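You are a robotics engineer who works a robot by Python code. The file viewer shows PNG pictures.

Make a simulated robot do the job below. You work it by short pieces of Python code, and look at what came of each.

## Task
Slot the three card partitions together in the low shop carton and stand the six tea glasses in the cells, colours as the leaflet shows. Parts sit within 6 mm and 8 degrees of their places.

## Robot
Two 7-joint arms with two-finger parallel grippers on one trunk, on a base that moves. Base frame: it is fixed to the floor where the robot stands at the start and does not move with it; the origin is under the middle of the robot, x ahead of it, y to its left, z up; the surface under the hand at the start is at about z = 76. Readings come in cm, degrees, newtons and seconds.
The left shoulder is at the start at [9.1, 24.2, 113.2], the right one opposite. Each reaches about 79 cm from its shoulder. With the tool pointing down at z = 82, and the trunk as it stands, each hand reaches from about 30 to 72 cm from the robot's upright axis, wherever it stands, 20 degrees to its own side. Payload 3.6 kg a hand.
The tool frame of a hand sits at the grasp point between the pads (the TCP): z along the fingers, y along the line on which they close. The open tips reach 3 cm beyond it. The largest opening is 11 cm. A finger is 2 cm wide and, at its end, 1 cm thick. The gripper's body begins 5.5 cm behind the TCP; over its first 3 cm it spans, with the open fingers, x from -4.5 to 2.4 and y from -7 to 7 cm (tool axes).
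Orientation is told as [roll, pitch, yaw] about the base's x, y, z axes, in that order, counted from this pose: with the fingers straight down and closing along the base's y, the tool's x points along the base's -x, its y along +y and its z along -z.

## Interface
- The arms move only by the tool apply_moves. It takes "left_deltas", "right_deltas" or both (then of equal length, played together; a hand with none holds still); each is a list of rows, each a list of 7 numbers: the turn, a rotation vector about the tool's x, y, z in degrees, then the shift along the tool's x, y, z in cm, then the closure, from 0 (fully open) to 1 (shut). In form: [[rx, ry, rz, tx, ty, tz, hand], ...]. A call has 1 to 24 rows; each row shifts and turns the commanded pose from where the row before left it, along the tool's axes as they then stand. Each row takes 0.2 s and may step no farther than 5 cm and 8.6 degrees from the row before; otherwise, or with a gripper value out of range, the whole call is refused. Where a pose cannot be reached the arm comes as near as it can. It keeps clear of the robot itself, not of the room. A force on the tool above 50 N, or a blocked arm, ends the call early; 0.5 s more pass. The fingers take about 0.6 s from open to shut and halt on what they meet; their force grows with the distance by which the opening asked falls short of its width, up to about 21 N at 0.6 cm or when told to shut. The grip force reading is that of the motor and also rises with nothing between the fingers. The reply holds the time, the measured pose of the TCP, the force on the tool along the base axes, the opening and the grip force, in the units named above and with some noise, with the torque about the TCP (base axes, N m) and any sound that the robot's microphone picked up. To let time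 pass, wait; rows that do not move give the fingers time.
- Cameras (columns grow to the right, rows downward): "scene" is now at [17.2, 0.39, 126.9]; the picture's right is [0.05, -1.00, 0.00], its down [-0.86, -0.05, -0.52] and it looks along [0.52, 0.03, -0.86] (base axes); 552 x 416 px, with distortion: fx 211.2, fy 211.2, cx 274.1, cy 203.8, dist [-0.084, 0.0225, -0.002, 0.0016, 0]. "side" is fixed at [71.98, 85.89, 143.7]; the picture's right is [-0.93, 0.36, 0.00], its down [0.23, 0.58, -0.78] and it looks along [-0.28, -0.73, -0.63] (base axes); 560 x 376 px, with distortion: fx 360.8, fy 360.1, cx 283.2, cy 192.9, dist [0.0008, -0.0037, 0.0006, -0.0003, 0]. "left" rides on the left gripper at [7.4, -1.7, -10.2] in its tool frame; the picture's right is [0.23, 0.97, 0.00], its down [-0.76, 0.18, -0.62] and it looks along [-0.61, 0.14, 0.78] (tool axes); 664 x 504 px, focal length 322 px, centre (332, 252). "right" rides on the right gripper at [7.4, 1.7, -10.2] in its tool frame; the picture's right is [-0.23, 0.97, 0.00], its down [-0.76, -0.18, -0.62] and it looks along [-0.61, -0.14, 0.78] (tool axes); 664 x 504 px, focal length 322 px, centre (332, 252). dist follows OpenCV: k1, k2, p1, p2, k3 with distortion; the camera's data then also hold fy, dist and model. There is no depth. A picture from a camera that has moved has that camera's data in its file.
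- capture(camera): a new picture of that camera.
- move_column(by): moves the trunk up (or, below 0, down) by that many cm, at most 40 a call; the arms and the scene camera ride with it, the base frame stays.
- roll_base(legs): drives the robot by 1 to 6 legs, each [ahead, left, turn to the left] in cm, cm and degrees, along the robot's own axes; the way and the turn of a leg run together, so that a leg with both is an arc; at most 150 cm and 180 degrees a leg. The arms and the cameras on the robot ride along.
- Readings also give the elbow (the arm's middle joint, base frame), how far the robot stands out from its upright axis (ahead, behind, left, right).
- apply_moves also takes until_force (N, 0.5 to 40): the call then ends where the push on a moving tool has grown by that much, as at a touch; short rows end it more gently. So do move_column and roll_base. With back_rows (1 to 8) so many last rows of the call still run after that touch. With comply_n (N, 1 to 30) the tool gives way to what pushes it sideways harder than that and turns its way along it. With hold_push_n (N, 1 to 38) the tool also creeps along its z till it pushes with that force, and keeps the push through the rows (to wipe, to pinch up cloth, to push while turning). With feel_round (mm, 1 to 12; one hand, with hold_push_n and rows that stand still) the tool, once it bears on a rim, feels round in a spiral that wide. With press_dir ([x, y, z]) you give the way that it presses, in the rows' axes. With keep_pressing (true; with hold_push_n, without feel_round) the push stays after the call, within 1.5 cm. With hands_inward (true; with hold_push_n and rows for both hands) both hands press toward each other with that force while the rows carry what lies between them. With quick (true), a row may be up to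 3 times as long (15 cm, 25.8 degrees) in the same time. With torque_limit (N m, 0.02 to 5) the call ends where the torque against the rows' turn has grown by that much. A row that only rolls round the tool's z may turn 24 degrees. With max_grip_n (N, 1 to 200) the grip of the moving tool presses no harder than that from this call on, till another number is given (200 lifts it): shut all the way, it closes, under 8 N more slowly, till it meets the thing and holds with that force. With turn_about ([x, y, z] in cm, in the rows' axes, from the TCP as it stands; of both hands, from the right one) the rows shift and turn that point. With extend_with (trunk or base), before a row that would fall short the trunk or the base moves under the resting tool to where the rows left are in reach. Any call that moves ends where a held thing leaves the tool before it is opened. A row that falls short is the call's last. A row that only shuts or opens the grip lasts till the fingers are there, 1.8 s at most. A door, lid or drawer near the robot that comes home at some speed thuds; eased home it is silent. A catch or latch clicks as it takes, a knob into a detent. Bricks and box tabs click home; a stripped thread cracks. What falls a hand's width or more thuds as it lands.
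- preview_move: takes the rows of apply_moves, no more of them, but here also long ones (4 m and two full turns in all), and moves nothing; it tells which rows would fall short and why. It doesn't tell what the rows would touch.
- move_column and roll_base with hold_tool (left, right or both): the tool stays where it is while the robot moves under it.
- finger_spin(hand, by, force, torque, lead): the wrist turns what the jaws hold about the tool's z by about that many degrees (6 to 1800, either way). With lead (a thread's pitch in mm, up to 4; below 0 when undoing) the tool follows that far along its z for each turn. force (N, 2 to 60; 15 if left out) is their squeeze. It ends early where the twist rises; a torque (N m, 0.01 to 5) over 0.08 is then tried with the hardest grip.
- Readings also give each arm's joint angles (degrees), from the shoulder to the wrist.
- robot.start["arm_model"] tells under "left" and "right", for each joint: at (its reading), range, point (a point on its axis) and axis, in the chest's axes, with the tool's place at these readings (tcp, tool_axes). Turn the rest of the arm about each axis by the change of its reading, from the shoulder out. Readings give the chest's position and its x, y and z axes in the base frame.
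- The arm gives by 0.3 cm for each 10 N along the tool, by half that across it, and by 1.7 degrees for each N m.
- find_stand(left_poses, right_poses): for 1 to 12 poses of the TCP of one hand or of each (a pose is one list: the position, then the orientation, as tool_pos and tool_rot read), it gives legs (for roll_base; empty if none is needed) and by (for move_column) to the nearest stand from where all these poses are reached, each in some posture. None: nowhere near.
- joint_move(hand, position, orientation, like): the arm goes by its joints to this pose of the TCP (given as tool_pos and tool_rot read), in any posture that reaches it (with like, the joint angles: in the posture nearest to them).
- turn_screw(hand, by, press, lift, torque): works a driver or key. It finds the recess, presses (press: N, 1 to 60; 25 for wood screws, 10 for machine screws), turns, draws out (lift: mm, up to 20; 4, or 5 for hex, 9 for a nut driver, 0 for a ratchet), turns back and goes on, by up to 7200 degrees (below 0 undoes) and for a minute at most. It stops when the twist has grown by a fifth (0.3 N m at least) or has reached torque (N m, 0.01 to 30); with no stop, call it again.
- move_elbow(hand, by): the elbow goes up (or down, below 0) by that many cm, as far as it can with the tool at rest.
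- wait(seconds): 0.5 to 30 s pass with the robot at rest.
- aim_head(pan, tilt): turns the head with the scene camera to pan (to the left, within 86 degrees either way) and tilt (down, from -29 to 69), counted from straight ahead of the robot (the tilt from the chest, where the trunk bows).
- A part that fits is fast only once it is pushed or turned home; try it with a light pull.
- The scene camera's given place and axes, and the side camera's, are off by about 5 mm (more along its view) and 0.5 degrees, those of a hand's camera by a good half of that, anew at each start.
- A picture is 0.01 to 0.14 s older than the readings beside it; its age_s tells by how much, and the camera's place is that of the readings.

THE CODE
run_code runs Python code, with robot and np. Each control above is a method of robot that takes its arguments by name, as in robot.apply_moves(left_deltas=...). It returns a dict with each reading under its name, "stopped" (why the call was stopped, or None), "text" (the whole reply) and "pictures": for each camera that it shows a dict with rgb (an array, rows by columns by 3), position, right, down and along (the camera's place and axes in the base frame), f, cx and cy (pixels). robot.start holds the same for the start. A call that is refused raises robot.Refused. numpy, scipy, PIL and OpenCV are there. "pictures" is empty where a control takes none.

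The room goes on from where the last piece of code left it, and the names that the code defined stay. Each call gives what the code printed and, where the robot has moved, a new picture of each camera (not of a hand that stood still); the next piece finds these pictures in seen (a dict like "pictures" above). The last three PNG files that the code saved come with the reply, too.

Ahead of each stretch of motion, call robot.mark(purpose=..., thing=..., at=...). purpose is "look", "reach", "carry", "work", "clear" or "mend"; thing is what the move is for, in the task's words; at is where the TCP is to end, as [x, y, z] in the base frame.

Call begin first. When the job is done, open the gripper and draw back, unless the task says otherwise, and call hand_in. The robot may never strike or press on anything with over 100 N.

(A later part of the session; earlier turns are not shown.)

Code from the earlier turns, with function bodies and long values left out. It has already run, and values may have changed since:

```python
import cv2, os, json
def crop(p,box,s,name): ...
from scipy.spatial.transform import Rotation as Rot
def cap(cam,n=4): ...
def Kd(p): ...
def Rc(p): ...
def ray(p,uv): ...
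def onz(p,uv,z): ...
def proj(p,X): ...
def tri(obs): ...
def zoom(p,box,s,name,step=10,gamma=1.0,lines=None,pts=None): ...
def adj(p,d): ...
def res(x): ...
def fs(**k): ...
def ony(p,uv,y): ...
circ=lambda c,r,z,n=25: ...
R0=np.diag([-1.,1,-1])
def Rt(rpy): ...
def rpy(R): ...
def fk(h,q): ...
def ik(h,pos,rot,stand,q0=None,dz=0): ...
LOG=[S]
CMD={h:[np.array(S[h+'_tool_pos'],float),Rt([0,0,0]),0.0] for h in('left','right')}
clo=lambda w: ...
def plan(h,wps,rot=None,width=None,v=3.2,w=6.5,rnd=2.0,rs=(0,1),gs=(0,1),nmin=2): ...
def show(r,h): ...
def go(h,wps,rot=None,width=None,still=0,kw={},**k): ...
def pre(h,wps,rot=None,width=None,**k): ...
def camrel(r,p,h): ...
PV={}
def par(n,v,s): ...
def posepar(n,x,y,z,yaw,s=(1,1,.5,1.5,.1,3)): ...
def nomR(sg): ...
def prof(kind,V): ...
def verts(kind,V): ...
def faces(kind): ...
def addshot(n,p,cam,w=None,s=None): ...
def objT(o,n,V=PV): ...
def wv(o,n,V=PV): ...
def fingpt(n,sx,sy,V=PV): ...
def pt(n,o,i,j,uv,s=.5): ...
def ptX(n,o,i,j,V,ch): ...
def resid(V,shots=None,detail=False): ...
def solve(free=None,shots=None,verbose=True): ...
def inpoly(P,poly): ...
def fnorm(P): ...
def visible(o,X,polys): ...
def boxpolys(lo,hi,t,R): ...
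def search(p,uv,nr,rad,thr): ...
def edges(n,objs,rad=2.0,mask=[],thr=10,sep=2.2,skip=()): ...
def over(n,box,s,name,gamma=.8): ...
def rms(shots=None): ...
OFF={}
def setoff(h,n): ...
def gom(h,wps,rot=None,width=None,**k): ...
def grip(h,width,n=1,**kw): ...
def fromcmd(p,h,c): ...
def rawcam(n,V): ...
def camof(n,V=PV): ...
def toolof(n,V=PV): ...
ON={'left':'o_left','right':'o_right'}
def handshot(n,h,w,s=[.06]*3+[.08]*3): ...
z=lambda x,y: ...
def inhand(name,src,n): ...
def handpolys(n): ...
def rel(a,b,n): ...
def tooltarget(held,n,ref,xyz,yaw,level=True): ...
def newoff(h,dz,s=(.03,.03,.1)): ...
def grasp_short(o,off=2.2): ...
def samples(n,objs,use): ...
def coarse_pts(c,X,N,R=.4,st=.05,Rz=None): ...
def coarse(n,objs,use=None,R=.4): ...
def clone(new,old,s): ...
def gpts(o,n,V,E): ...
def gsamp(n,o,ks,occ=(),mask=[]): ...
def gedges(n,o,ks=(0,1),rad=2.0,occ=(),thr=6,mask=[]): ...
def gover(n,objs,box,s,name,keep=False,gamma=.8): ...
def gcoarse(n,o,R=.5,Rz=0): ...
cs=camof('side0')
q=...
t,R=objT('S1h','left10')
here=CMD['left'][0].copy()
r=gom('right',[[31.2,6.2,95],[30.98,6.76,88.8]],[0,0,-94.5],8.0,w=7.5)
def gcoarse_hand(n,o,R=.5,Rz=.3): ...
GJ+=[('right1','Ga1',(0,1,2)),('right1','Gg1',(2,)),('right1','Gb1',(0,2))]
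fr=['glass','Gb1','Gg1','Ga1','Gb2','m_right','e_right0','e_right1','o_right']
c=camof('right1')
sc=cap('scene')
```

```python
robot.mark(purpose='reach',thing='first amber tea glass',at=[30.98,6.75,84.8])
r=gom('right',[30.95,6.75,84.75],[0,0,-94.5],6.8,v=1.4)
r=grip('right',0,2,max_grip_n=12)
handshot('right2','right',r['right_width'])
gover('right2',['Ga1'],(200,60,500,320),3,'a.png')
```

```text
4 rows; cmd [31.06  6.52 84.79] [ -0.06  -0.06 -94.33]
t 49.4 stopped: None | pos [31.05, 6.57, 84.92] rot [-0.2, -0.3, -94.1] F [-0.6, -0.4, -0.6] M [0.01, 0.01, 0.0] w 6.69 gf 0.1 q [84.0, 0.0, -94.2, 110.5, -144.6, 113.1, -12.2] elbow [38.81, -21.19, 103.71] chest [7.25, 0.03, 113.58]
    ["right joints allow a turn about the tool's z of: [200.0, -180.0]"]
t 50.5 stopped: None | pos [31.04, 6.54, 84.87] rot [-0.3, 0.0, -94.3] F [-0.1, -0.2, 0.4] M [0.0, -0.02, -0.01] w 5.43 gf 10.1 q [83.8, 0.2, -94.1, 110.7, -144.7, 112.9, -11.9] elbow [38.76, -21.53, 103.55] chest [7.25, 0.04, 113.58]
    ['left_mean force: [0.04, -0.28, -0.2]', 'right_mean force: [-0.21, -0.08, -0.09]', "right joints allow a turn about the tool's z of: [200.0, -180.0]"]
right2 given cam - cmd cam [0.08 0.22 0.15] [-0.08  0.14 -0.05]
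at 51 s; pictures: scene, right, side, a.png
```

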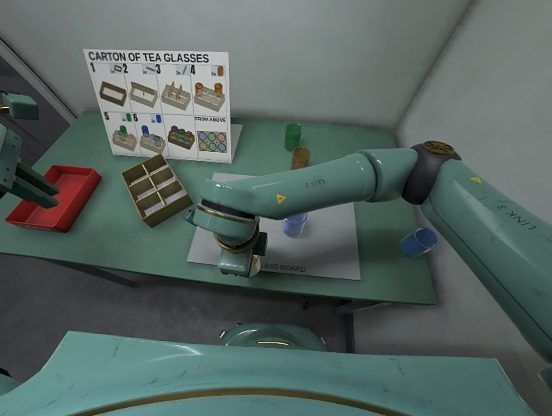

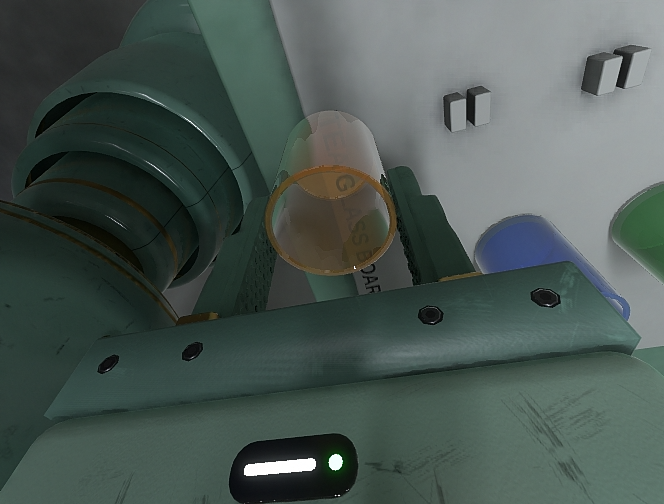

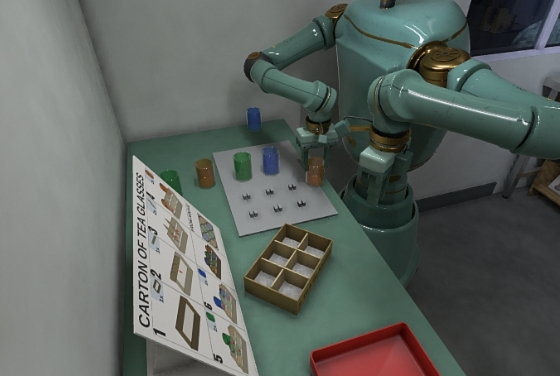

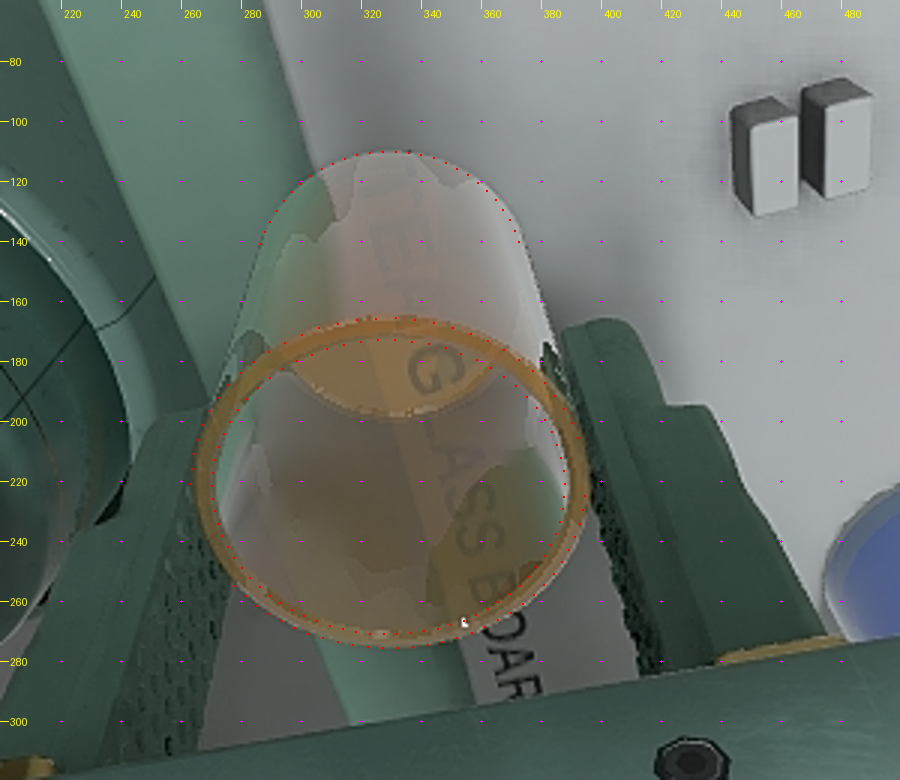

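```python
pl=cap('left',2)
print('shelf foot',onz(pl,(530,343),0),onz(pl,(660,285),0),onz(pl,(487,335),0),onz(pl,(20,285),0))
print('badge',tri([(camof('right1'),(143,305)),(camof('side0'),(352,142))]))
c=camof('right1');c2=camof('right2')
for z in(72,75,78): print(z,[onz(c,uv,z)[:2] for uv in[(60,180),(130,220),(180,265)]],[onz(c2,uv,z)[:2] for uv in[(60,222),(130,268),(175,318)]])
gcoarse_hand('right2','Ga1',.2,.2)
addshot('scene12',cap('scene'),'scene',s=[.05]*6)
for o,uv in dict(Ga2=(300.8,152.3),Gg2=(293,128.3)).items(): print(o,onz(camof('scene12'),uv,83.3))
q=None
for n,p in [('a2',[61.9,-5.3,84]),('c',[53.5,42.5,84.5]),('g2',[72.3,-3.1,84]),('g2u',[72.3,-3.1,92]),('b1',[41.6,-3.6,84.7]),('b1u',[41.6,-3.6,94]),('b2',[37.5,-34,84]),('b2u',[37.5,-34,93]),('c',[57.6,37.8,84.5])]:
    q,e,pts=ik('right',p,[0,0,-94.5],(6.6,26.7,4),q);print(n,q.round(0),round(e,2),pts[3].round(0))
```

```text
shelf foot [-146.31   70.61    0.  ] [-147.93    6.85    0.  ] [-122.    83.4    0. ] [ 74.9  215.09   0.  ]
badge (array([17.11,  3.33, 85.54]), [array([-2.2,  2.5]), array([-0.3,  0.6])])
72 [array([5.56, 9.34]), array([8.68, 3.76]), array([ 9.92, -2.9 ])] [array([6.57, 6.6 ]), array([8.71, 0.39]), array([ 8.44, -7.25])]
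75 [array([8.61, 9.87]), array([11.38,  4.9 ]), array([12.49, -1.02])] [array([10.03,  7.56]), array([11.9 ,  2.14]), array([11.67, -4.51])]
78 [array([11.65, 10.4 ]), array([14.09,  6.05]), array([15.05,  0.86])] [array([13.5 ,  8.51]), array([15.09,  3.89]), array([14.89, -1.77])]
coarse: hand off by [-0.08 -0.04 -0.04]
Ga2 [61.85 -5.34 83.3 ]
Gg2 [72.1  -3.13 83.3 ]
a2 [  89.   57.  -92.   90. -125.   94.  -76.] 0.0 [ 38. -20. 109.]
c [  92.  -13.  -97.   63. -125.   98.  -35.] 0.0 [ 46.  15. 108.]
g2 [  95.   36.  -99.   53. -114.   91.  -91.] 0.0 [ 45. -11. 110.]
g2u [ 105.   38. -101.   58. -114.  100.  -93.] 0.0 [ 45. -12. 114.]
b1 [  89.   83. -100.  138. -135.   92.  -51.] 0.0 [ 26. -27. 111.]
b1u [ 100.   85.  -89.  142. -126.  109.  -60.] 0.0 [ 25. -27. 113.]
b2 [  85.  110.  -99.   99. -110.   77. -115.] 0.0 [ 12. -28. 115.]
b2u [  75.  115.  -78.  102. -108.   91. -121.] 0.0 [ 10. -27. 118.]
c [  92.   -5.  -96.   64. -126.   98.  -41.] 0.0 [ 47.  11. 108.]
at 51 s; pictures: none, as the robot has not moved
```

```python
robot.mark(purpose='carry',thing='first amber tea glass',at=[48.15,29.45,84.5])
r=gom('right',[32,6.75,92.3],None,None,v=2.4)
rb0=r
handshot('right3','right',r['right_width'])
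r=robot.roll_base(legs=[[7.5,26.5,4]]);LOG.append(r);print(r['text']);rb1=r
```

```text
5 rows; cmd [32.11  6.52 92.34] [ -0.06  -0.06 -94.33]
t 51.9 stopped: None | pos [32.04, 6.69, 92.32] rot [-0.4, 0.1, -94.3] F [-0.2, -0.6, -1.2] M [0.0, 0.0, -0.01] w 5.43 gf 10.2 q [92.6, -0.2, -86.8, 112.0, -136.7, 118.4, -14.1] elbow [40.03, -21.14, 108.89] chest [7.26, 0.04, 113.58]
    ["right joints allow a turn about the tool's z of: [200.0, -170.0]"]
right3 given cam - cmd cam [-0.06  0.24 -0.  ] [ 0.02  0.31 -0.06]
time: 54.4
left_tool_pos: [38.57, 69.2, 100.02]
left_tool_rot: [0.0, 0.2, 123.8]
left_force: [0.2, 0.9, 0.7]
left_moment: [-0.01, -0.02, 0.01]
left_width: 1.79
left_gripper_force: 0.1
left_joint angles: [85.6, 93.0, -62.1, 128.7, -124.1, 122.5, -65.8]
left_elbow: [13.15, 82.17, 114.32]
right_tool_pos: [37.95, 34.87, 92.33]
right_tool_rot: [-0.2, -0.1, -90.5]
right_force: [0.1, 0.3, -0.4]
right_moment: [0.02, 0.02, -0.03]
right_width: 5.43
right_gripper_force: 11.0
right_joint angles: [92.6, -0.2, -86.9, 112.0, -136.7, 118.4, -14.1]
right_elbow: [47.41, 7.91, 108.37]
trunk travel left (down, up): [-24.9, 51.4]
robot x, y, heading: [6.66, 26.3, 3.9]
stands out: [46.6, 30.5, 62.1, 30.0]
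chest position: [13.58, 26.65, 113.56]
chest axes: [[0.9782, 0.065, -0.1973], [-0.0663, 0.9978, 0.0], [0.1968, 0.0131, 0.9803]]
head pan, tilt: [3.1, 58.9]
at 54 s; pictures: scene, right, left, side
```

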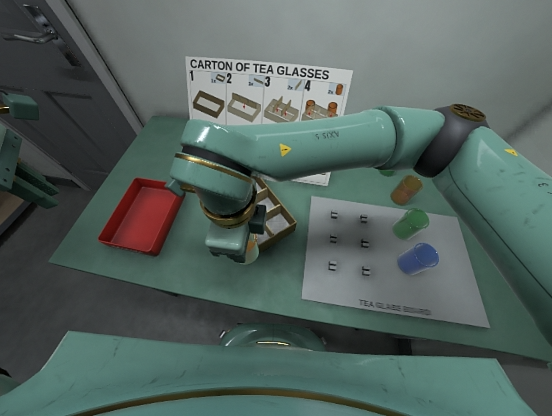

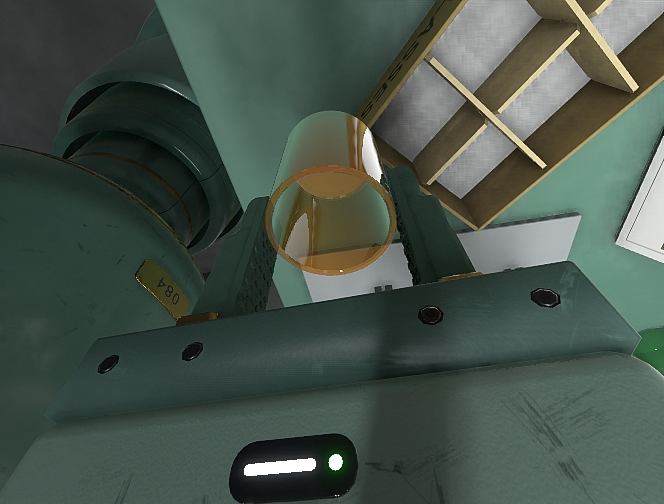

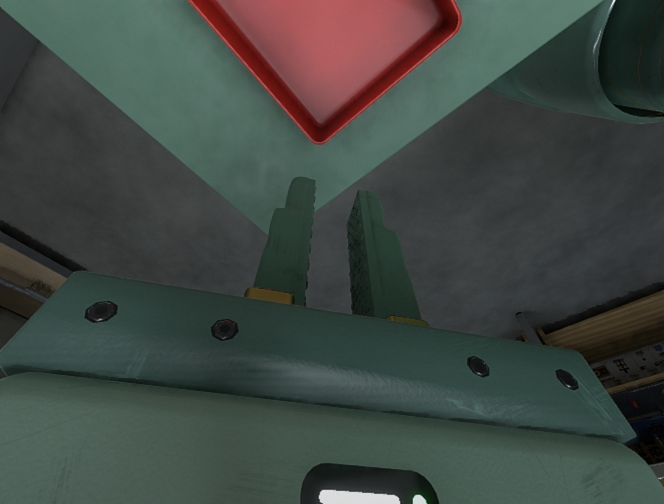

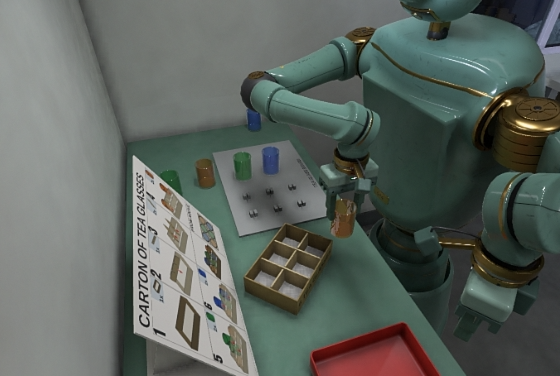

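```python
ang=np.degrees(np.arctan2(0.0663,0.9978));Rb=Rot.from_euler('z',ang,degrees=True).as_matrix()
tb=np.mean([np.array(rb1[k])-Rb@np.array(rb0[k]) for k in('chest position','right_tool_pos','left_tool_pos')],0);print(ang,tb,[np.array(rb1[k])-Rb@np.array(rb0[k]) for k in('chest position','right_tool_pos','left_tool_pos')])
for h in CMD: CMD[h]=[Rb@CMD[h][0]+tb,Rb@CMD[h][1],CMD[h][2]]
par('o_rightB',PV['o_right'],[.15,.15,.05,.05,.05,.12]);ON['right']='o_rightB'
CART=['C0','L4','S22','S12']
def ghull(n,o,grow=.15):
    t,R=objT(o,n);rt,rb,H,w=PV['glass'];th=np.linspace(0,2*np.pi,24);X=np.vstack([np.c_[(rt+grow)*np.cos(th),(rt+grow)*np.sin(th),np.full(24,z)] for z in((0 if o.endswith('h') else 3),H+grow)])@R.T+t
    c=camof(n);X=X[(X-c['position'])@c['along']>1]
    return cv2.convexHull(proj(c,X).astype(np.float32)).reshape(-1,2)
def fitheld(n,o,z=-8.15):
    if o not in PV:
        par(o,[0,0,z,0,0,0],[.3,.1,.3,.7,2,.02]);gcoarse(n,o,.32,.32)
    for it in range(3):
        gedges(n,o,(0,1,2),rad=3);solve([o],[n],verbose=[o] if it==2 else False)
def fitcart(n,held,placed=[],R=.4,extra=[]):
    mk=[ghull(n,o) for o in ([held] if held else [])+placed]
    X,N=samples(n,CART,CART);c=camof(n);uv=proj(c,X);ok=np.ones(len(X),bool)
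    for m in mk: ok&=~inpoly(uv,m.astype(float))
    t=coarse_pts(c,X[ok],N[ok],R);PV['e_'+n][:3]-=Rc(c)@t;print('coarse: hand off by',-t)
    for it in range(2):
        edges(n,CART,mask=mk,rad=2.5);solve(['e_'+n]+extra,[n],verbose=['e_'+n]+extra if it else False)
    edges(n,CART,mask=mk);rms([n])
handshot('right4','right',r['right_width'])
fitheld('right4','Ga1h');fitcart('right4','Ga1h',extra=['o_rightB']);setoff('right','right4')
gover('right4',['Ga1h'],(240,0,664,300),3,'a.png',keep=True)
```

```text
3.801497684272977 [ 6.37 26.15 -0.  ] [array([ 6.34, 26.13, -0.02]), array([ 6.42, 26.07,  0.01]), array([ 6.35, 26.24,  0.  ])]
right4 given cam - cmd cam [0.03 0.22 0.06] [-0.02  0.26  0.04]
Ga1h coarse [-0.    0.08 -0.  ]
Ga1h [-0.08 -0.02 -8.13 -0.15 -0.18 -0.  ] +- [0.01 0.01 0.01 0.12 0.09 0.02]
cost 32.8 166
coarse: hand off by [ 0.05  0.1  -0.05]
e_right4 [ 0.03  0.01 -0.09 -0.02 -0.26 -0.13] +- [0.08 0.07 0.06 0.06 0.07 0.08]
o_rightB [ 0.09  0.24 -0.01  0.02  0.04 -0.13] +- [0.08 0.08 0.04 0.05 0.05 0.09]
cost 72.3 1045
{'right4:Ga1h': (160, 0.61), 'right4:C0': (472, 0.26), 'right4:L4': (197, 0.28), 'right4:S22': (102, 0.17), 'right4:S12': (102, 0.17)}
tool(model) [38.02 35.08 92.4 ] [ -0.38  -0.   -90.72] off [-0.05 -0.3  -0.06] [-0.07 -0.32  0.19]
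at 54 s; pictures: a.png
```

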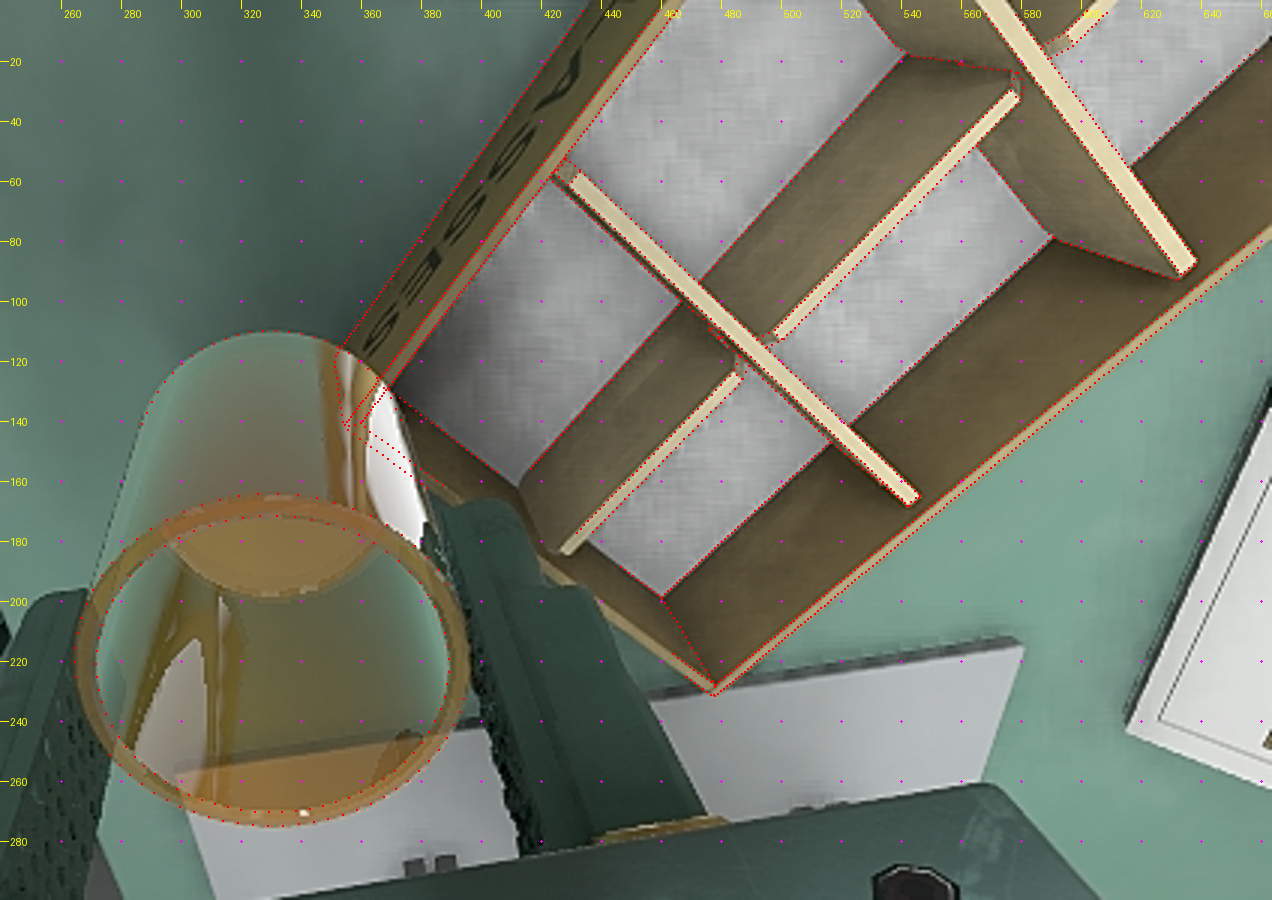

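```python
def gtarget(held,n,cell,z,yaw=-94.5):
    tb,Rb=objT('C0',n);tg=tb+Rb@np.array([6.29*cell[0],3.15*cell[1]-.01,z]);x=PV[held]
    Rh=Rot.from_euler('xyz',x[3:],degrees=True).as_matrix();Rz=Rot.from_euler('z',yaw,degrees=True).as_matrix()
    Rw=Rz@Rh.T if np.hypot(x[3],x[4])>.5 else Rz
    return tg-Rw@x[:3],Rw@R0
def meanoff(): OFF['right']=(-PV[ON['right']][:3],Rot.from_rotvec(-np.radians(PV[ON['right']][3:])).as_matrix())
meanoff()
tg,Rg=gtarget('Ga1h','right4',(-1,-1),6.2)
robot.mark(purpose='carry',thing='first amber tea glass',at=[tg[0],tg[1],84.5])
r=gom('right',[[tg[0]-.5,tg[1]+.3,92],tg],Rg,rnd=1,v=2.4)
handshot('right5','right',r['right_width']);fitheld('right5','Ga1h');fitcart('right5','Ga1h');setoff('right','right5');rel('Ga1h','C0','right5')
gover('right5',['Ga1h'],(180,0,560,300),3,'a.png',keep=True)
```

```text
7 rows; cmd [48.11 29.11 90.21] [  0.04  -0.02 -94.37]
t 56.5 stopped: None | pos [47.95, 29.09, 90.12] rot [0.0, 0.1, -94.3] F [0.4, 0.4, -1.5] M [-0.02, -0.02, -0.01] w 5.43 gf 10.4 q [93.2, 13.8, -88.7, 106.1, -134.3, 111.6, -26.2] elbow [47.98, -0.21, 108.82] chest [13.59, 26.65, 113.56]
    ["right joints allow a turn about the tool's z of: [220.0, -160.0]"]
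right5 given cam - cmd cam [-0.17  0.15 -0.05] [ 0.02 -0.1   0.09]
Ga1h [-0.06 -0.02 -8.15 -0.12 -0.21 -0.  ] +- [0.01 0.02 0.01 0.13 0.09 0.02]
cost 65.2 168
coarse: hand off by [-0.1  -0.15 -0.05]
e_right5 [-0.03  0.17  0.05  0.08 -0.06  0.01] +- [0.02 0.02 0.01 0.06 0.05 0.04]
cost 76.8 888
{'right5:Ga1h': (162, 0.88), 'right5:C0': (448, 0.16), 'right5:L4': (54, 0.17), 'right5:S22': (30, 0.11), 'right5:S12': (189, 0.08)}
tool(model) [48.09 29.23 90.25] [ -0.02   0.09 -94.55] off [ 0.02 -0.11 -0.04] [-0.11 -0.06  0.18]
Ga1h in C0 [-6.46 -3.18  6.24] [  -0.15   -0.14 -135.08]
at 57 s; pictures: scene, right, side, a.png
```

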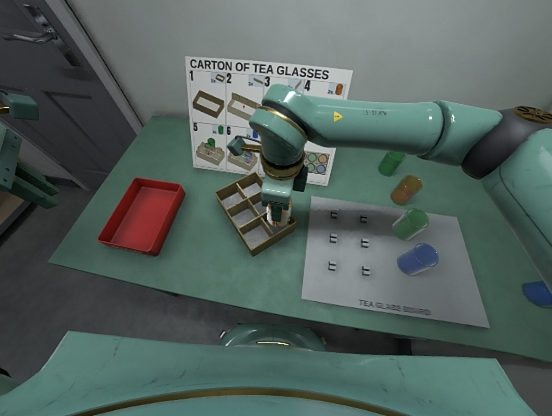

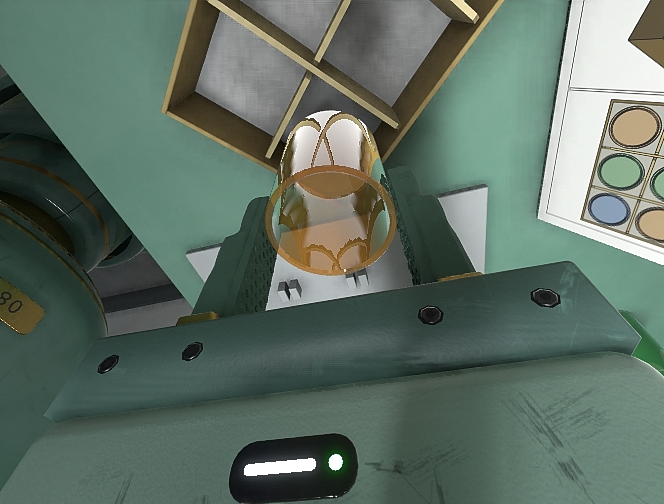

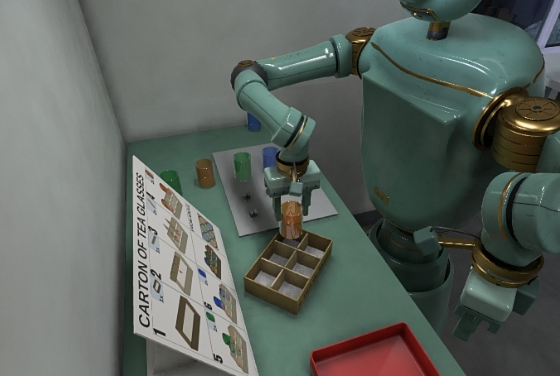

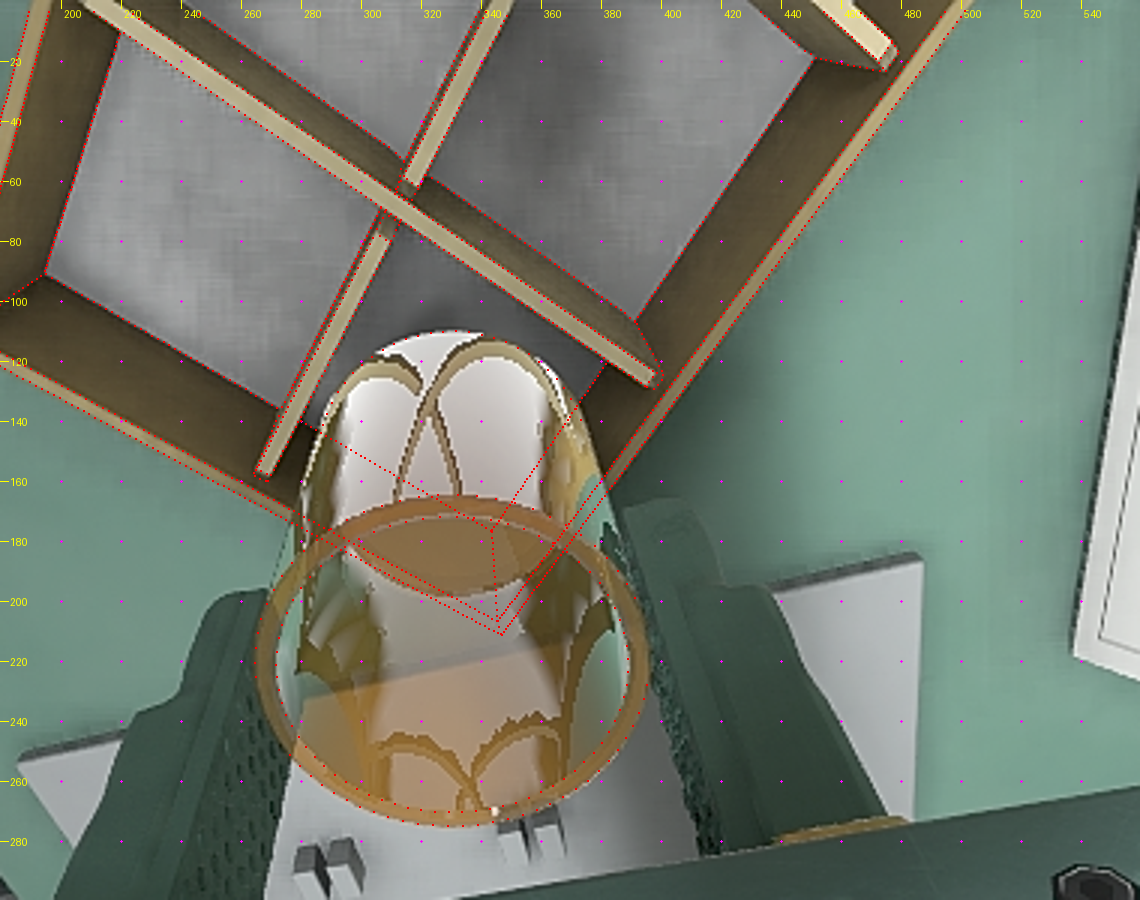

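```python
def lower(held,n,cell,thing):
    tp=toolof(n)[0];tg,Rg=gtarget(held,n,cell,.47-.2);z0=LOG[-1]['right_tool_pos'][2]-CMD['right'][0][2]
    robot.mark(purpose='carry',thing=thing,at=list(tg))
    r=gom('right',[[tg[0],tg[1],tp[2]-.6],tg],Rg,v=.5,rnd=.15,still=2,kw=dict(until_force=3.5))
    if r['stopped']:
        dz=max(0,r['right_tool_pos'][2]-CMD['right'][0][2]-.02);print('stopped above aim by',dz);newoff('right',dz)
    return r
r=lower('Ga1h','right5',(-1,-1),'first amber tea glass')
handshot('right6','right',r['right_width']);fitheld('right6','Ga1h');fitcart('right6','Ga1h',extra=[ON['right']]);setoff('right','right6');rel('Ga1h','C0','right6')
gover('right6',['Ga1h'],(140,0,560,320),2,'a.png',keep=True)
```

```text
18 rows; cmd [48.22 29.25 84.24] [  0.07  -0.11 -94.32]
t 60.3 stopped: stopped in row 16 (right hand): the force on the tool changed by as much as was asked; the commanded pose now lies on the row's line, as far along as the tool got | pos [48.3, 29.34, 84.55] rot [0.0, 0.1, -94.3] F [0.4, 0.7, -1.0] M [0.0, 0.01, 0.02] w 5.43 gf 10.3 q [86.7, 13.1, -91.9, 102.6, -139.1, 106.7, -25.8] elbow [47.43, 0.33, 105.07] chest [13.58, 26.64, 113.57]
    ["right joints allow a turn about the tool's z of: [210.0, -160.0]", "stopped in row 16 (right hand): the force on the tool changed by as much as was asked; the commanded pose now lies on the row's line, as far along as the tool got"]
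stopped above aim by 0.29177553944054635
right6 given cam - cmd cam [ 0.04  0.03 -0.08] [ 0.18  0.06 -0.01]
Ga1h [-0.1   0.02 -8.12  0.13 -0.06 -0.  ] +- [0.02 0.03 0.02 0.2  0.13 0.02]
cost 53.2 151
coarse: hand off by [0.05 0.05 0.  ]
e_right6 [ 0.07 -0.02 -0.02  0.15 -0.1   0.  ] +- [0.03 0.05 0.06 0.05 0.04 0.04]
o_right3 [ 0.09  0.24 -0.01  0.03  0.04 -0.14] +- [0.03 0.03 0.07 0.03 0.03 0.03]
cost 88.1 1093
{'right6:Ga1h': (145, 0.85), 'right6:C0': (494, 0.28), 'right6:L4': (185, 0.27), 'right6:S22': (71, 0.14), 'right6:S12': (186, 0.1)}
tool(model) [48.35 29.54 84.5 ] [ -0.02   0.09 -94.52] off [-0.13 -0.28  0.03] [-0.2  -0.07  0.2 ]
Ga1h in C0 [-6.01 -3.12  0.52] [   0.1     0.01 -135.06]
at 60 s; pictures: scene, right, side, a.png
```

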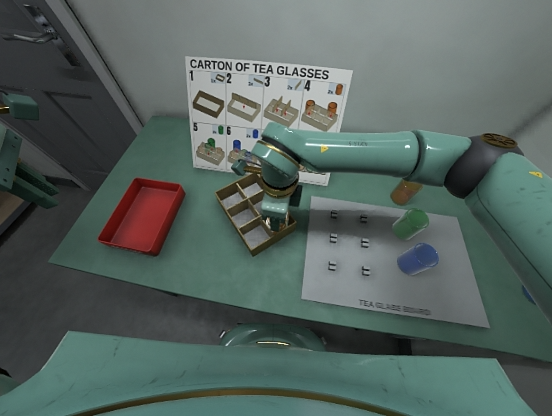

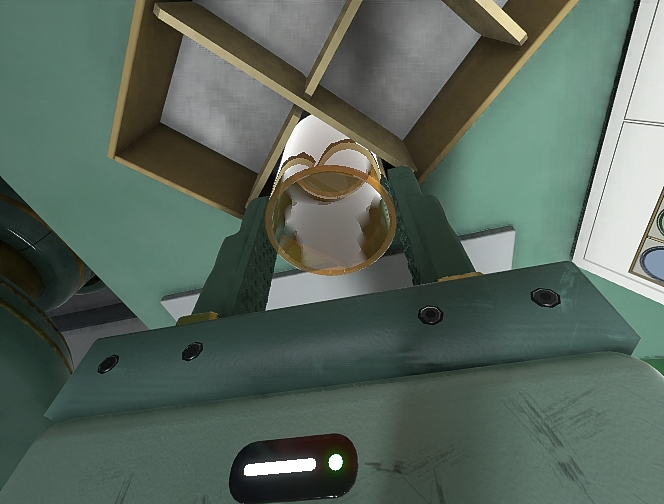

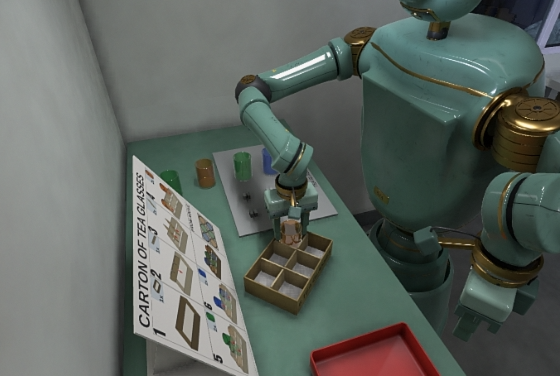

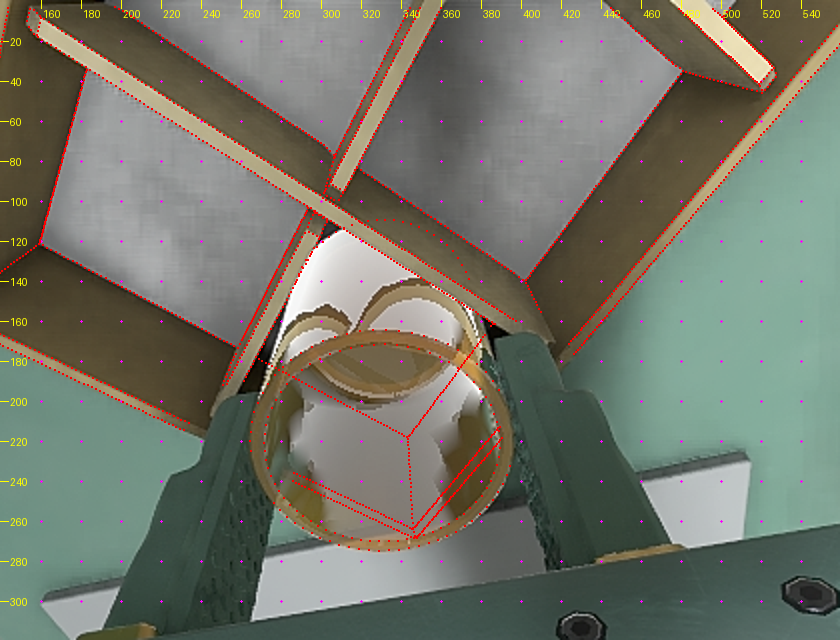

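```python
PLACED=[]
def release(held,n,thing):
    t,R=objT(held,n);k=held[:-1]+'p';par(k,[t[0],t[1],76.35,0,0,0],[.3,.3,.05,.02,.02,.02]);PLACED.append(k);meanoff()
    here=CMD['right'][0]-OFF['right'][0]
    robot.mark(purpose='clear',thing=thing,at=[here[0],here[1],89])
    r=robot.apply_moves(right_deltas=[[0]*6+[clo(w)] for w in [5.7,6.3,6.8]]);CMD['right'][2]=clo(6.8);LOG.append(r);show(r,'right');return here
def reach(here,o,thing,n,via=[],zt=90.5,dz=0):
    x=PV[o];g=np.array([x[0],x[1],x[2]+8.12])
    robot.mark(purpose='reach',thing=thing,at=list(g))
    r=gom('right',[[here[0],here[1],zt]]+via+[[g[0],g[1],zt],g+[0,0,dz]],[0,0,-94.5],7.8,rs=(.2,.8),gs=(.2,.5),rnd=1.2,v=3.3)
    handshot(n,'right',r['right_width']);gcoarse(n,o,.6,.2)
    tp,tR=toolof(n);print('glass in hand frame',(tR@R0).T@(PV[o][:3]-tp));return r
here=release('Ga1h','right6','first amber tea glass')
PV['Ga2'][:2]=[61.86,-5.35];PV['Gg2'][:2]=[72.2,-3.13]
r=reach(here,'Ga2','second amber tea glass','right7')
gover('right7',['Ga2','Gg1','Gg2'],(0,0,664,340),2,'a.png')
```

```text
t 61.2 stopped: None | pos [48.25, 29.3, 84.52] rot [0.0, 0.1, -94.3] F [-0.7, -0.4, 0.3] M [0.01, 0.0, -0.02] w 6.78 gf 0.1 q [86.6, 13.0, -91.9, 102.6, -139.1, 106.7, -25.7] elbow [47.43, 0.33, 105.07] chest [13.58, 26.65, 113.57]
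    ['left_mean force: [-0.05, -0.19, -0.03]', 'right_mean force: [0.04, 0.01, -0.08]', "right joints allow a turn about the tool's z of: [210.0, -160.0]"]
19 rows; cmd [61.77 -5.59 84.  ] [  0.04  -0.03 -94.36]
t 65.4 stopped: None | pos [61.64, -5.69, 83.78] rot [-0.4, -0.1, -94.4] F [-0.2, 0.4, -0.3] M [-0.02, -0.01, 0.02] w 7.75 gf 0.0 q [90.1, 56.7, -92.6, 89.8, -124.0, 93.5, -76.1] elbow [37.55, -20.38, 109.15] chest [13.59, 26.62, 113.53]
    ["right joints allow a turn about the tool's z of: [270.0, -100.0]"]
right7 given cam - cmd cam [ 0.07 -0.1  -0.22] [-0.05  0.55  0.07]
Ga2 coarse [0.08 0.2  0.16]
glass in hand frame [-0.2   0.09 -7.96]
at 65 s; pictures: scene, right, side, a.png
```

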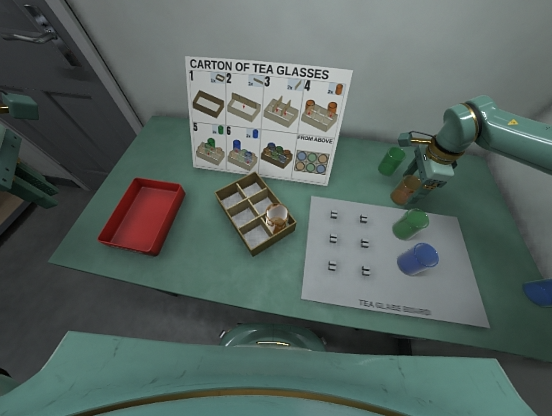

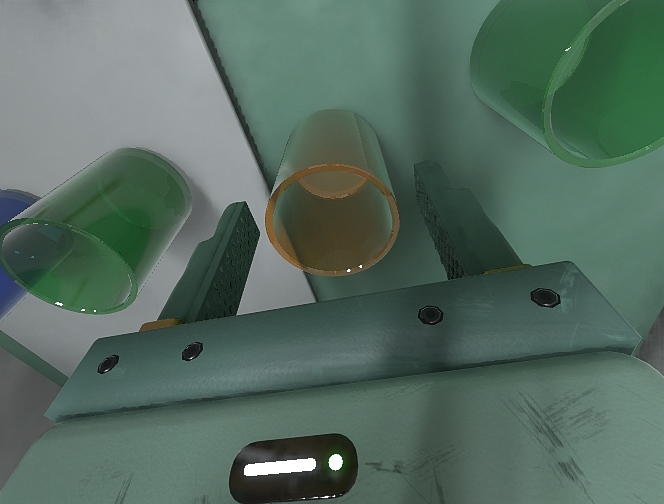

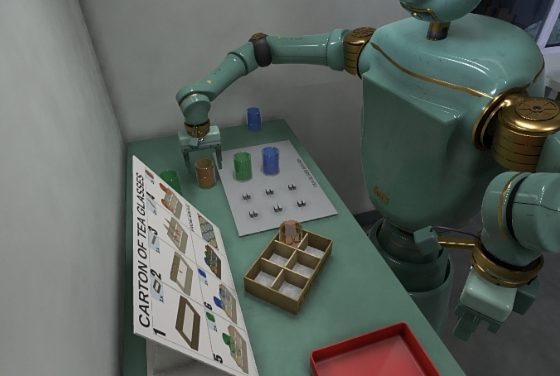

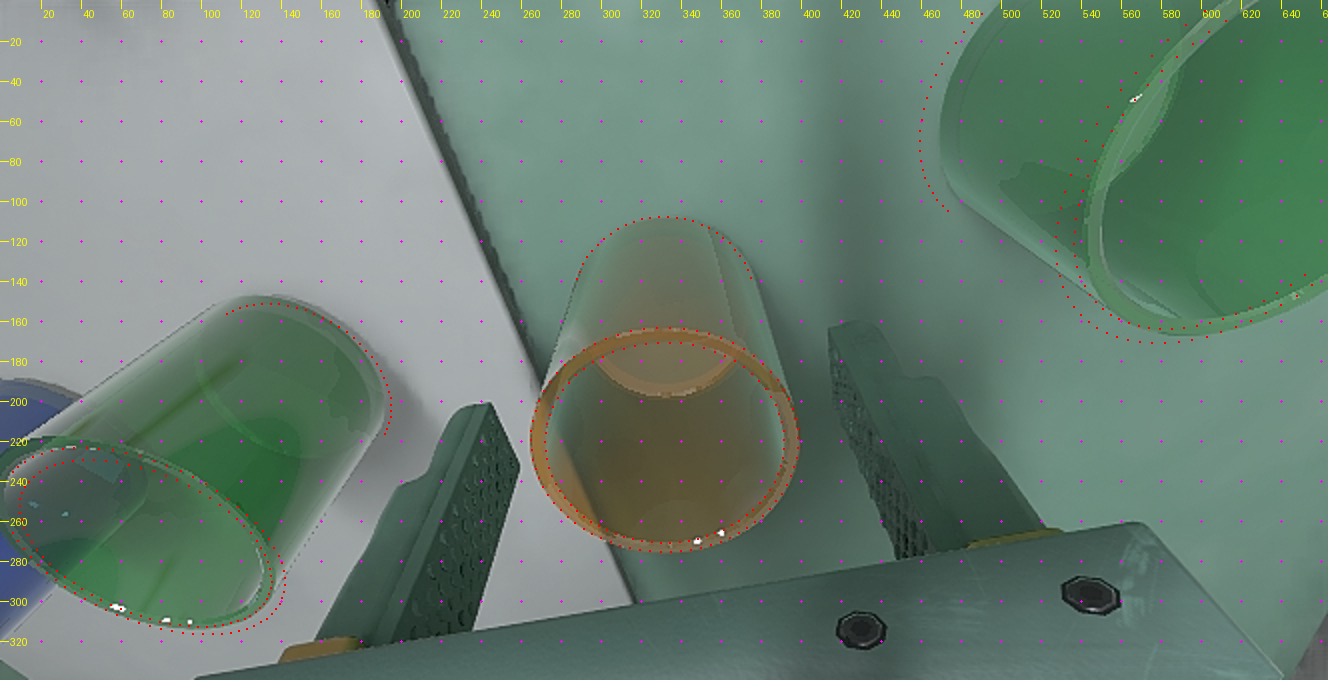

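```python
gcoarse('right7','Gg2',.8,.2);print(PV['Gg2'])
def carry(o,cell,thing,n,via=[],zt=94):
    here=CMD['right'][0]-OFF['right'][0];held=o+'h'
    r=grip('right',0,2)
    if not 5.0<r['right_width']<5.7: raise Exception('grip')
    handshot(n+'g','right',r['right_width']);fitheld(n+'g',held,-8.05)
    tg,Rg=gtarget(held,n+'g',cell,6.2)
    robot.mark(purpose='carry',thing=thing,at=[tg[0],tg[1],84.5])
    r=gom('right',[[here[0],here[1],zt]]+via+[[tg[0],tg[1],zt+.7],tg],Rg,rnd=1.2,v=3.3,still=1)
    handshot(n,'right',r['right_width']);fitheld(n,held);fitcart(n,held,PLACED);setoff('right',n);x,e=rel(held,'C0',n);print('error in carton axes',x[:2]-[6.29*cell[0],3.15*cell[1]])
    gover(n,[held]+PLACED,(60,0,620,330),2,'a.png',keep=True);return r
r=carry('Ga2',(1,1),'second amber tea glass','right8',zt=93)
```

```text
Gg2 coarse [0.32 0.16 0.2 ]
[72.52 -2.97 76.07  0.    0.    0.  ]
t 67.3 stopped: None | pos [61.68, -5.67, 83.8] rot [0.0, 0.1, -94.3] F [-0.2, 0.7, 1.7] M [0.02, -0.03, -0.04] w 5.4 gf 10.8 q [90.0, 56.9, -92.5, 90.1, -124.2, 93.1, -75.8] elbow [37.76, -20.63, 109.24] chest [13.59, 26.64, 113.53]
    ['left_mean force: [0.06, 0.03, 0.17]', 'right_mean force: [-0.13, 0.04, 0.61]', "right joints allow a turn about the tool's z of: [270.0, -100.0]"]
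right8g given cam - cmd cam [-0.05  0.09 -0.24] [0.03 0.01 0.08]
Ga2h coarse [0.04 0.24 0.2 ]
Ga2h [-0.18  0.01 -7.88  0.01 -0.3   0.  ] +- [0.01 0.01 0.01 0.13 0.1  0.02]
cost 85.0 163
Traceback (most recent call last):
  File "code38", line 13, in <module>
    r=carry('Ga2',(1,1),'second amber tea glass','right8',zt=93)
  File "code38", line 10, in carry
    r=gom('right',[[here[0],here[1],zt]]+via+[[tg[0],tg[1],zt+.7],tg],Rg,rnd=1.2,v=3.3,still=1)
  File "code13", line 7, in gom
    return go(h,np.atleast_2d(np.array(wps,float))+o,None if rot is None else Ro@(Rt(rot) if np.ndim(rot)==1 else rot),width,**k)
  File "code8", line 33, in go
    r=robot.apply_moves(**{h+'_deltas':rows},**kw); LOG.append(r); CMD[h]=c
Refused: the rows must be a list of 1 to 24 entries
at 67 s; pictures: scene, right, side
```

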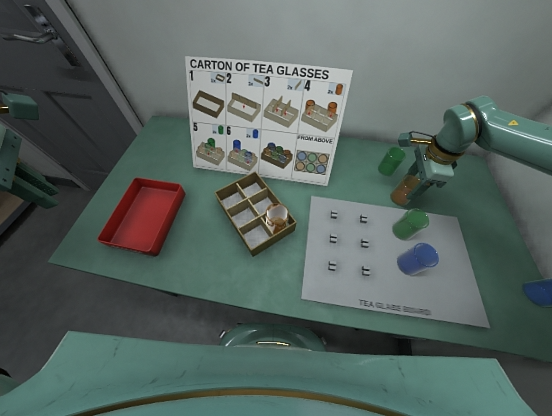

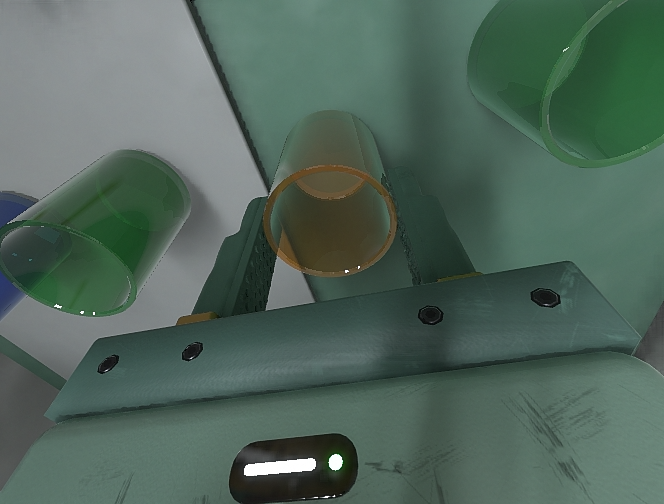

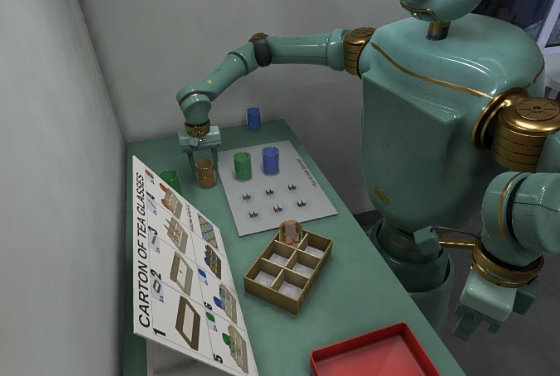

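```python
def take(o,n):
    r=grip('right',0,2)
    if not 5.0<r['right_width']<5.7: raise Exception('grip')
    handshot(n+'g','right',r['right_width']);fitheld(n+'g',o+'h',-8.1)
def carry(o,cell,thing,n,via=[],zt=94,v=3.6):
    here=CMD['right'][0]-OFF['right'][0];held=o+'h'
    tg,Rg=gtarget(held,n+'g',cell,6.2)
    robot.mark(purpose='carry',thing=thing,at=[tg[0],tg[1],84.5])
    r=gom('right',[[here[0],here[1],zt]]+via+[[tg[0],tg[1],zt+.7],tg],Rg,rnd=1.2,v=v)
    return hovercheck(r,held,cell,n)
def hovercheck(r,held,cell,n):
    handshot(n,'right',r['right_width']);fitheld(n,held);fitcart(n,held,PLACED);setoff('right',n);x,e=rel(held,'C0',n);print('error in carton axes',x[:2]-[6.29*cell[0],3.15*cell[1]])
    gover(n,[held]+PLACED,(60,0,620,330),2,'a.png',keep=True);return r
r=carry('Ga2',(1,1),'second amber tea glass','right8',zt=93)
```

```text
22 rows; cmd [53.53 41.97 89.96] [  0.04  -0.03 -94.36]
t 72.6 stopped: None | pos [53.48, 41.74, 89.9] rot [-0.1, 0.0, -94.3] F [0.7, -1.2, -0.8] M [-0.01, -0.02, -0.02] w 5.4 gf 10.1 q [94.6, -11.7, -89.4, 65.9, -131.4, 108.1, -38.9] elbow [45.78, 13.54, 109.81] chest [13.61, 26.66, 113.52]
    ["right joints allow a turn about the tool's z of: [220.0, -140.0]"]
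right8 given cam - cmd cam [-0.11 -0.15 -0.14] [-0.02  0.05  0.01]
Ga2h [-0.17 -0.01 -7.9  -0.14 -0.31 -0.  ] +- [0.01 0.01 0.01 0.12 0.09 0.02]
cost 61.2 163
coarse: hand off by [-0.1  -0.2  -0.15]
e_right8 [ 0.01  0.09  0.24 -0.03 -0.11 -0.11] +- [0.03 0.03 0.02 0.07 0.07 0.05]
cost 85.0 435
{'right8:Ga2h': (157, 0.88), 'right8:C0': (235, 0.27), 'right8:L4': (31, 0.18), 'right8:S12': (5, 0.2)}
tool(model) [53.51 42.01 89.81] [ -0.16   0.01 -94.48] off [ 0.01 -0.04  0.15] [-0.05 -0.2   0.12]
Ga2h in C0 [6.04 3.09 6.05] [  -0.3    -0.32 -135.02]
error in carton axes [-0.25 -0.06]
at 73 s; pictures: scene, right, side, a.png
```

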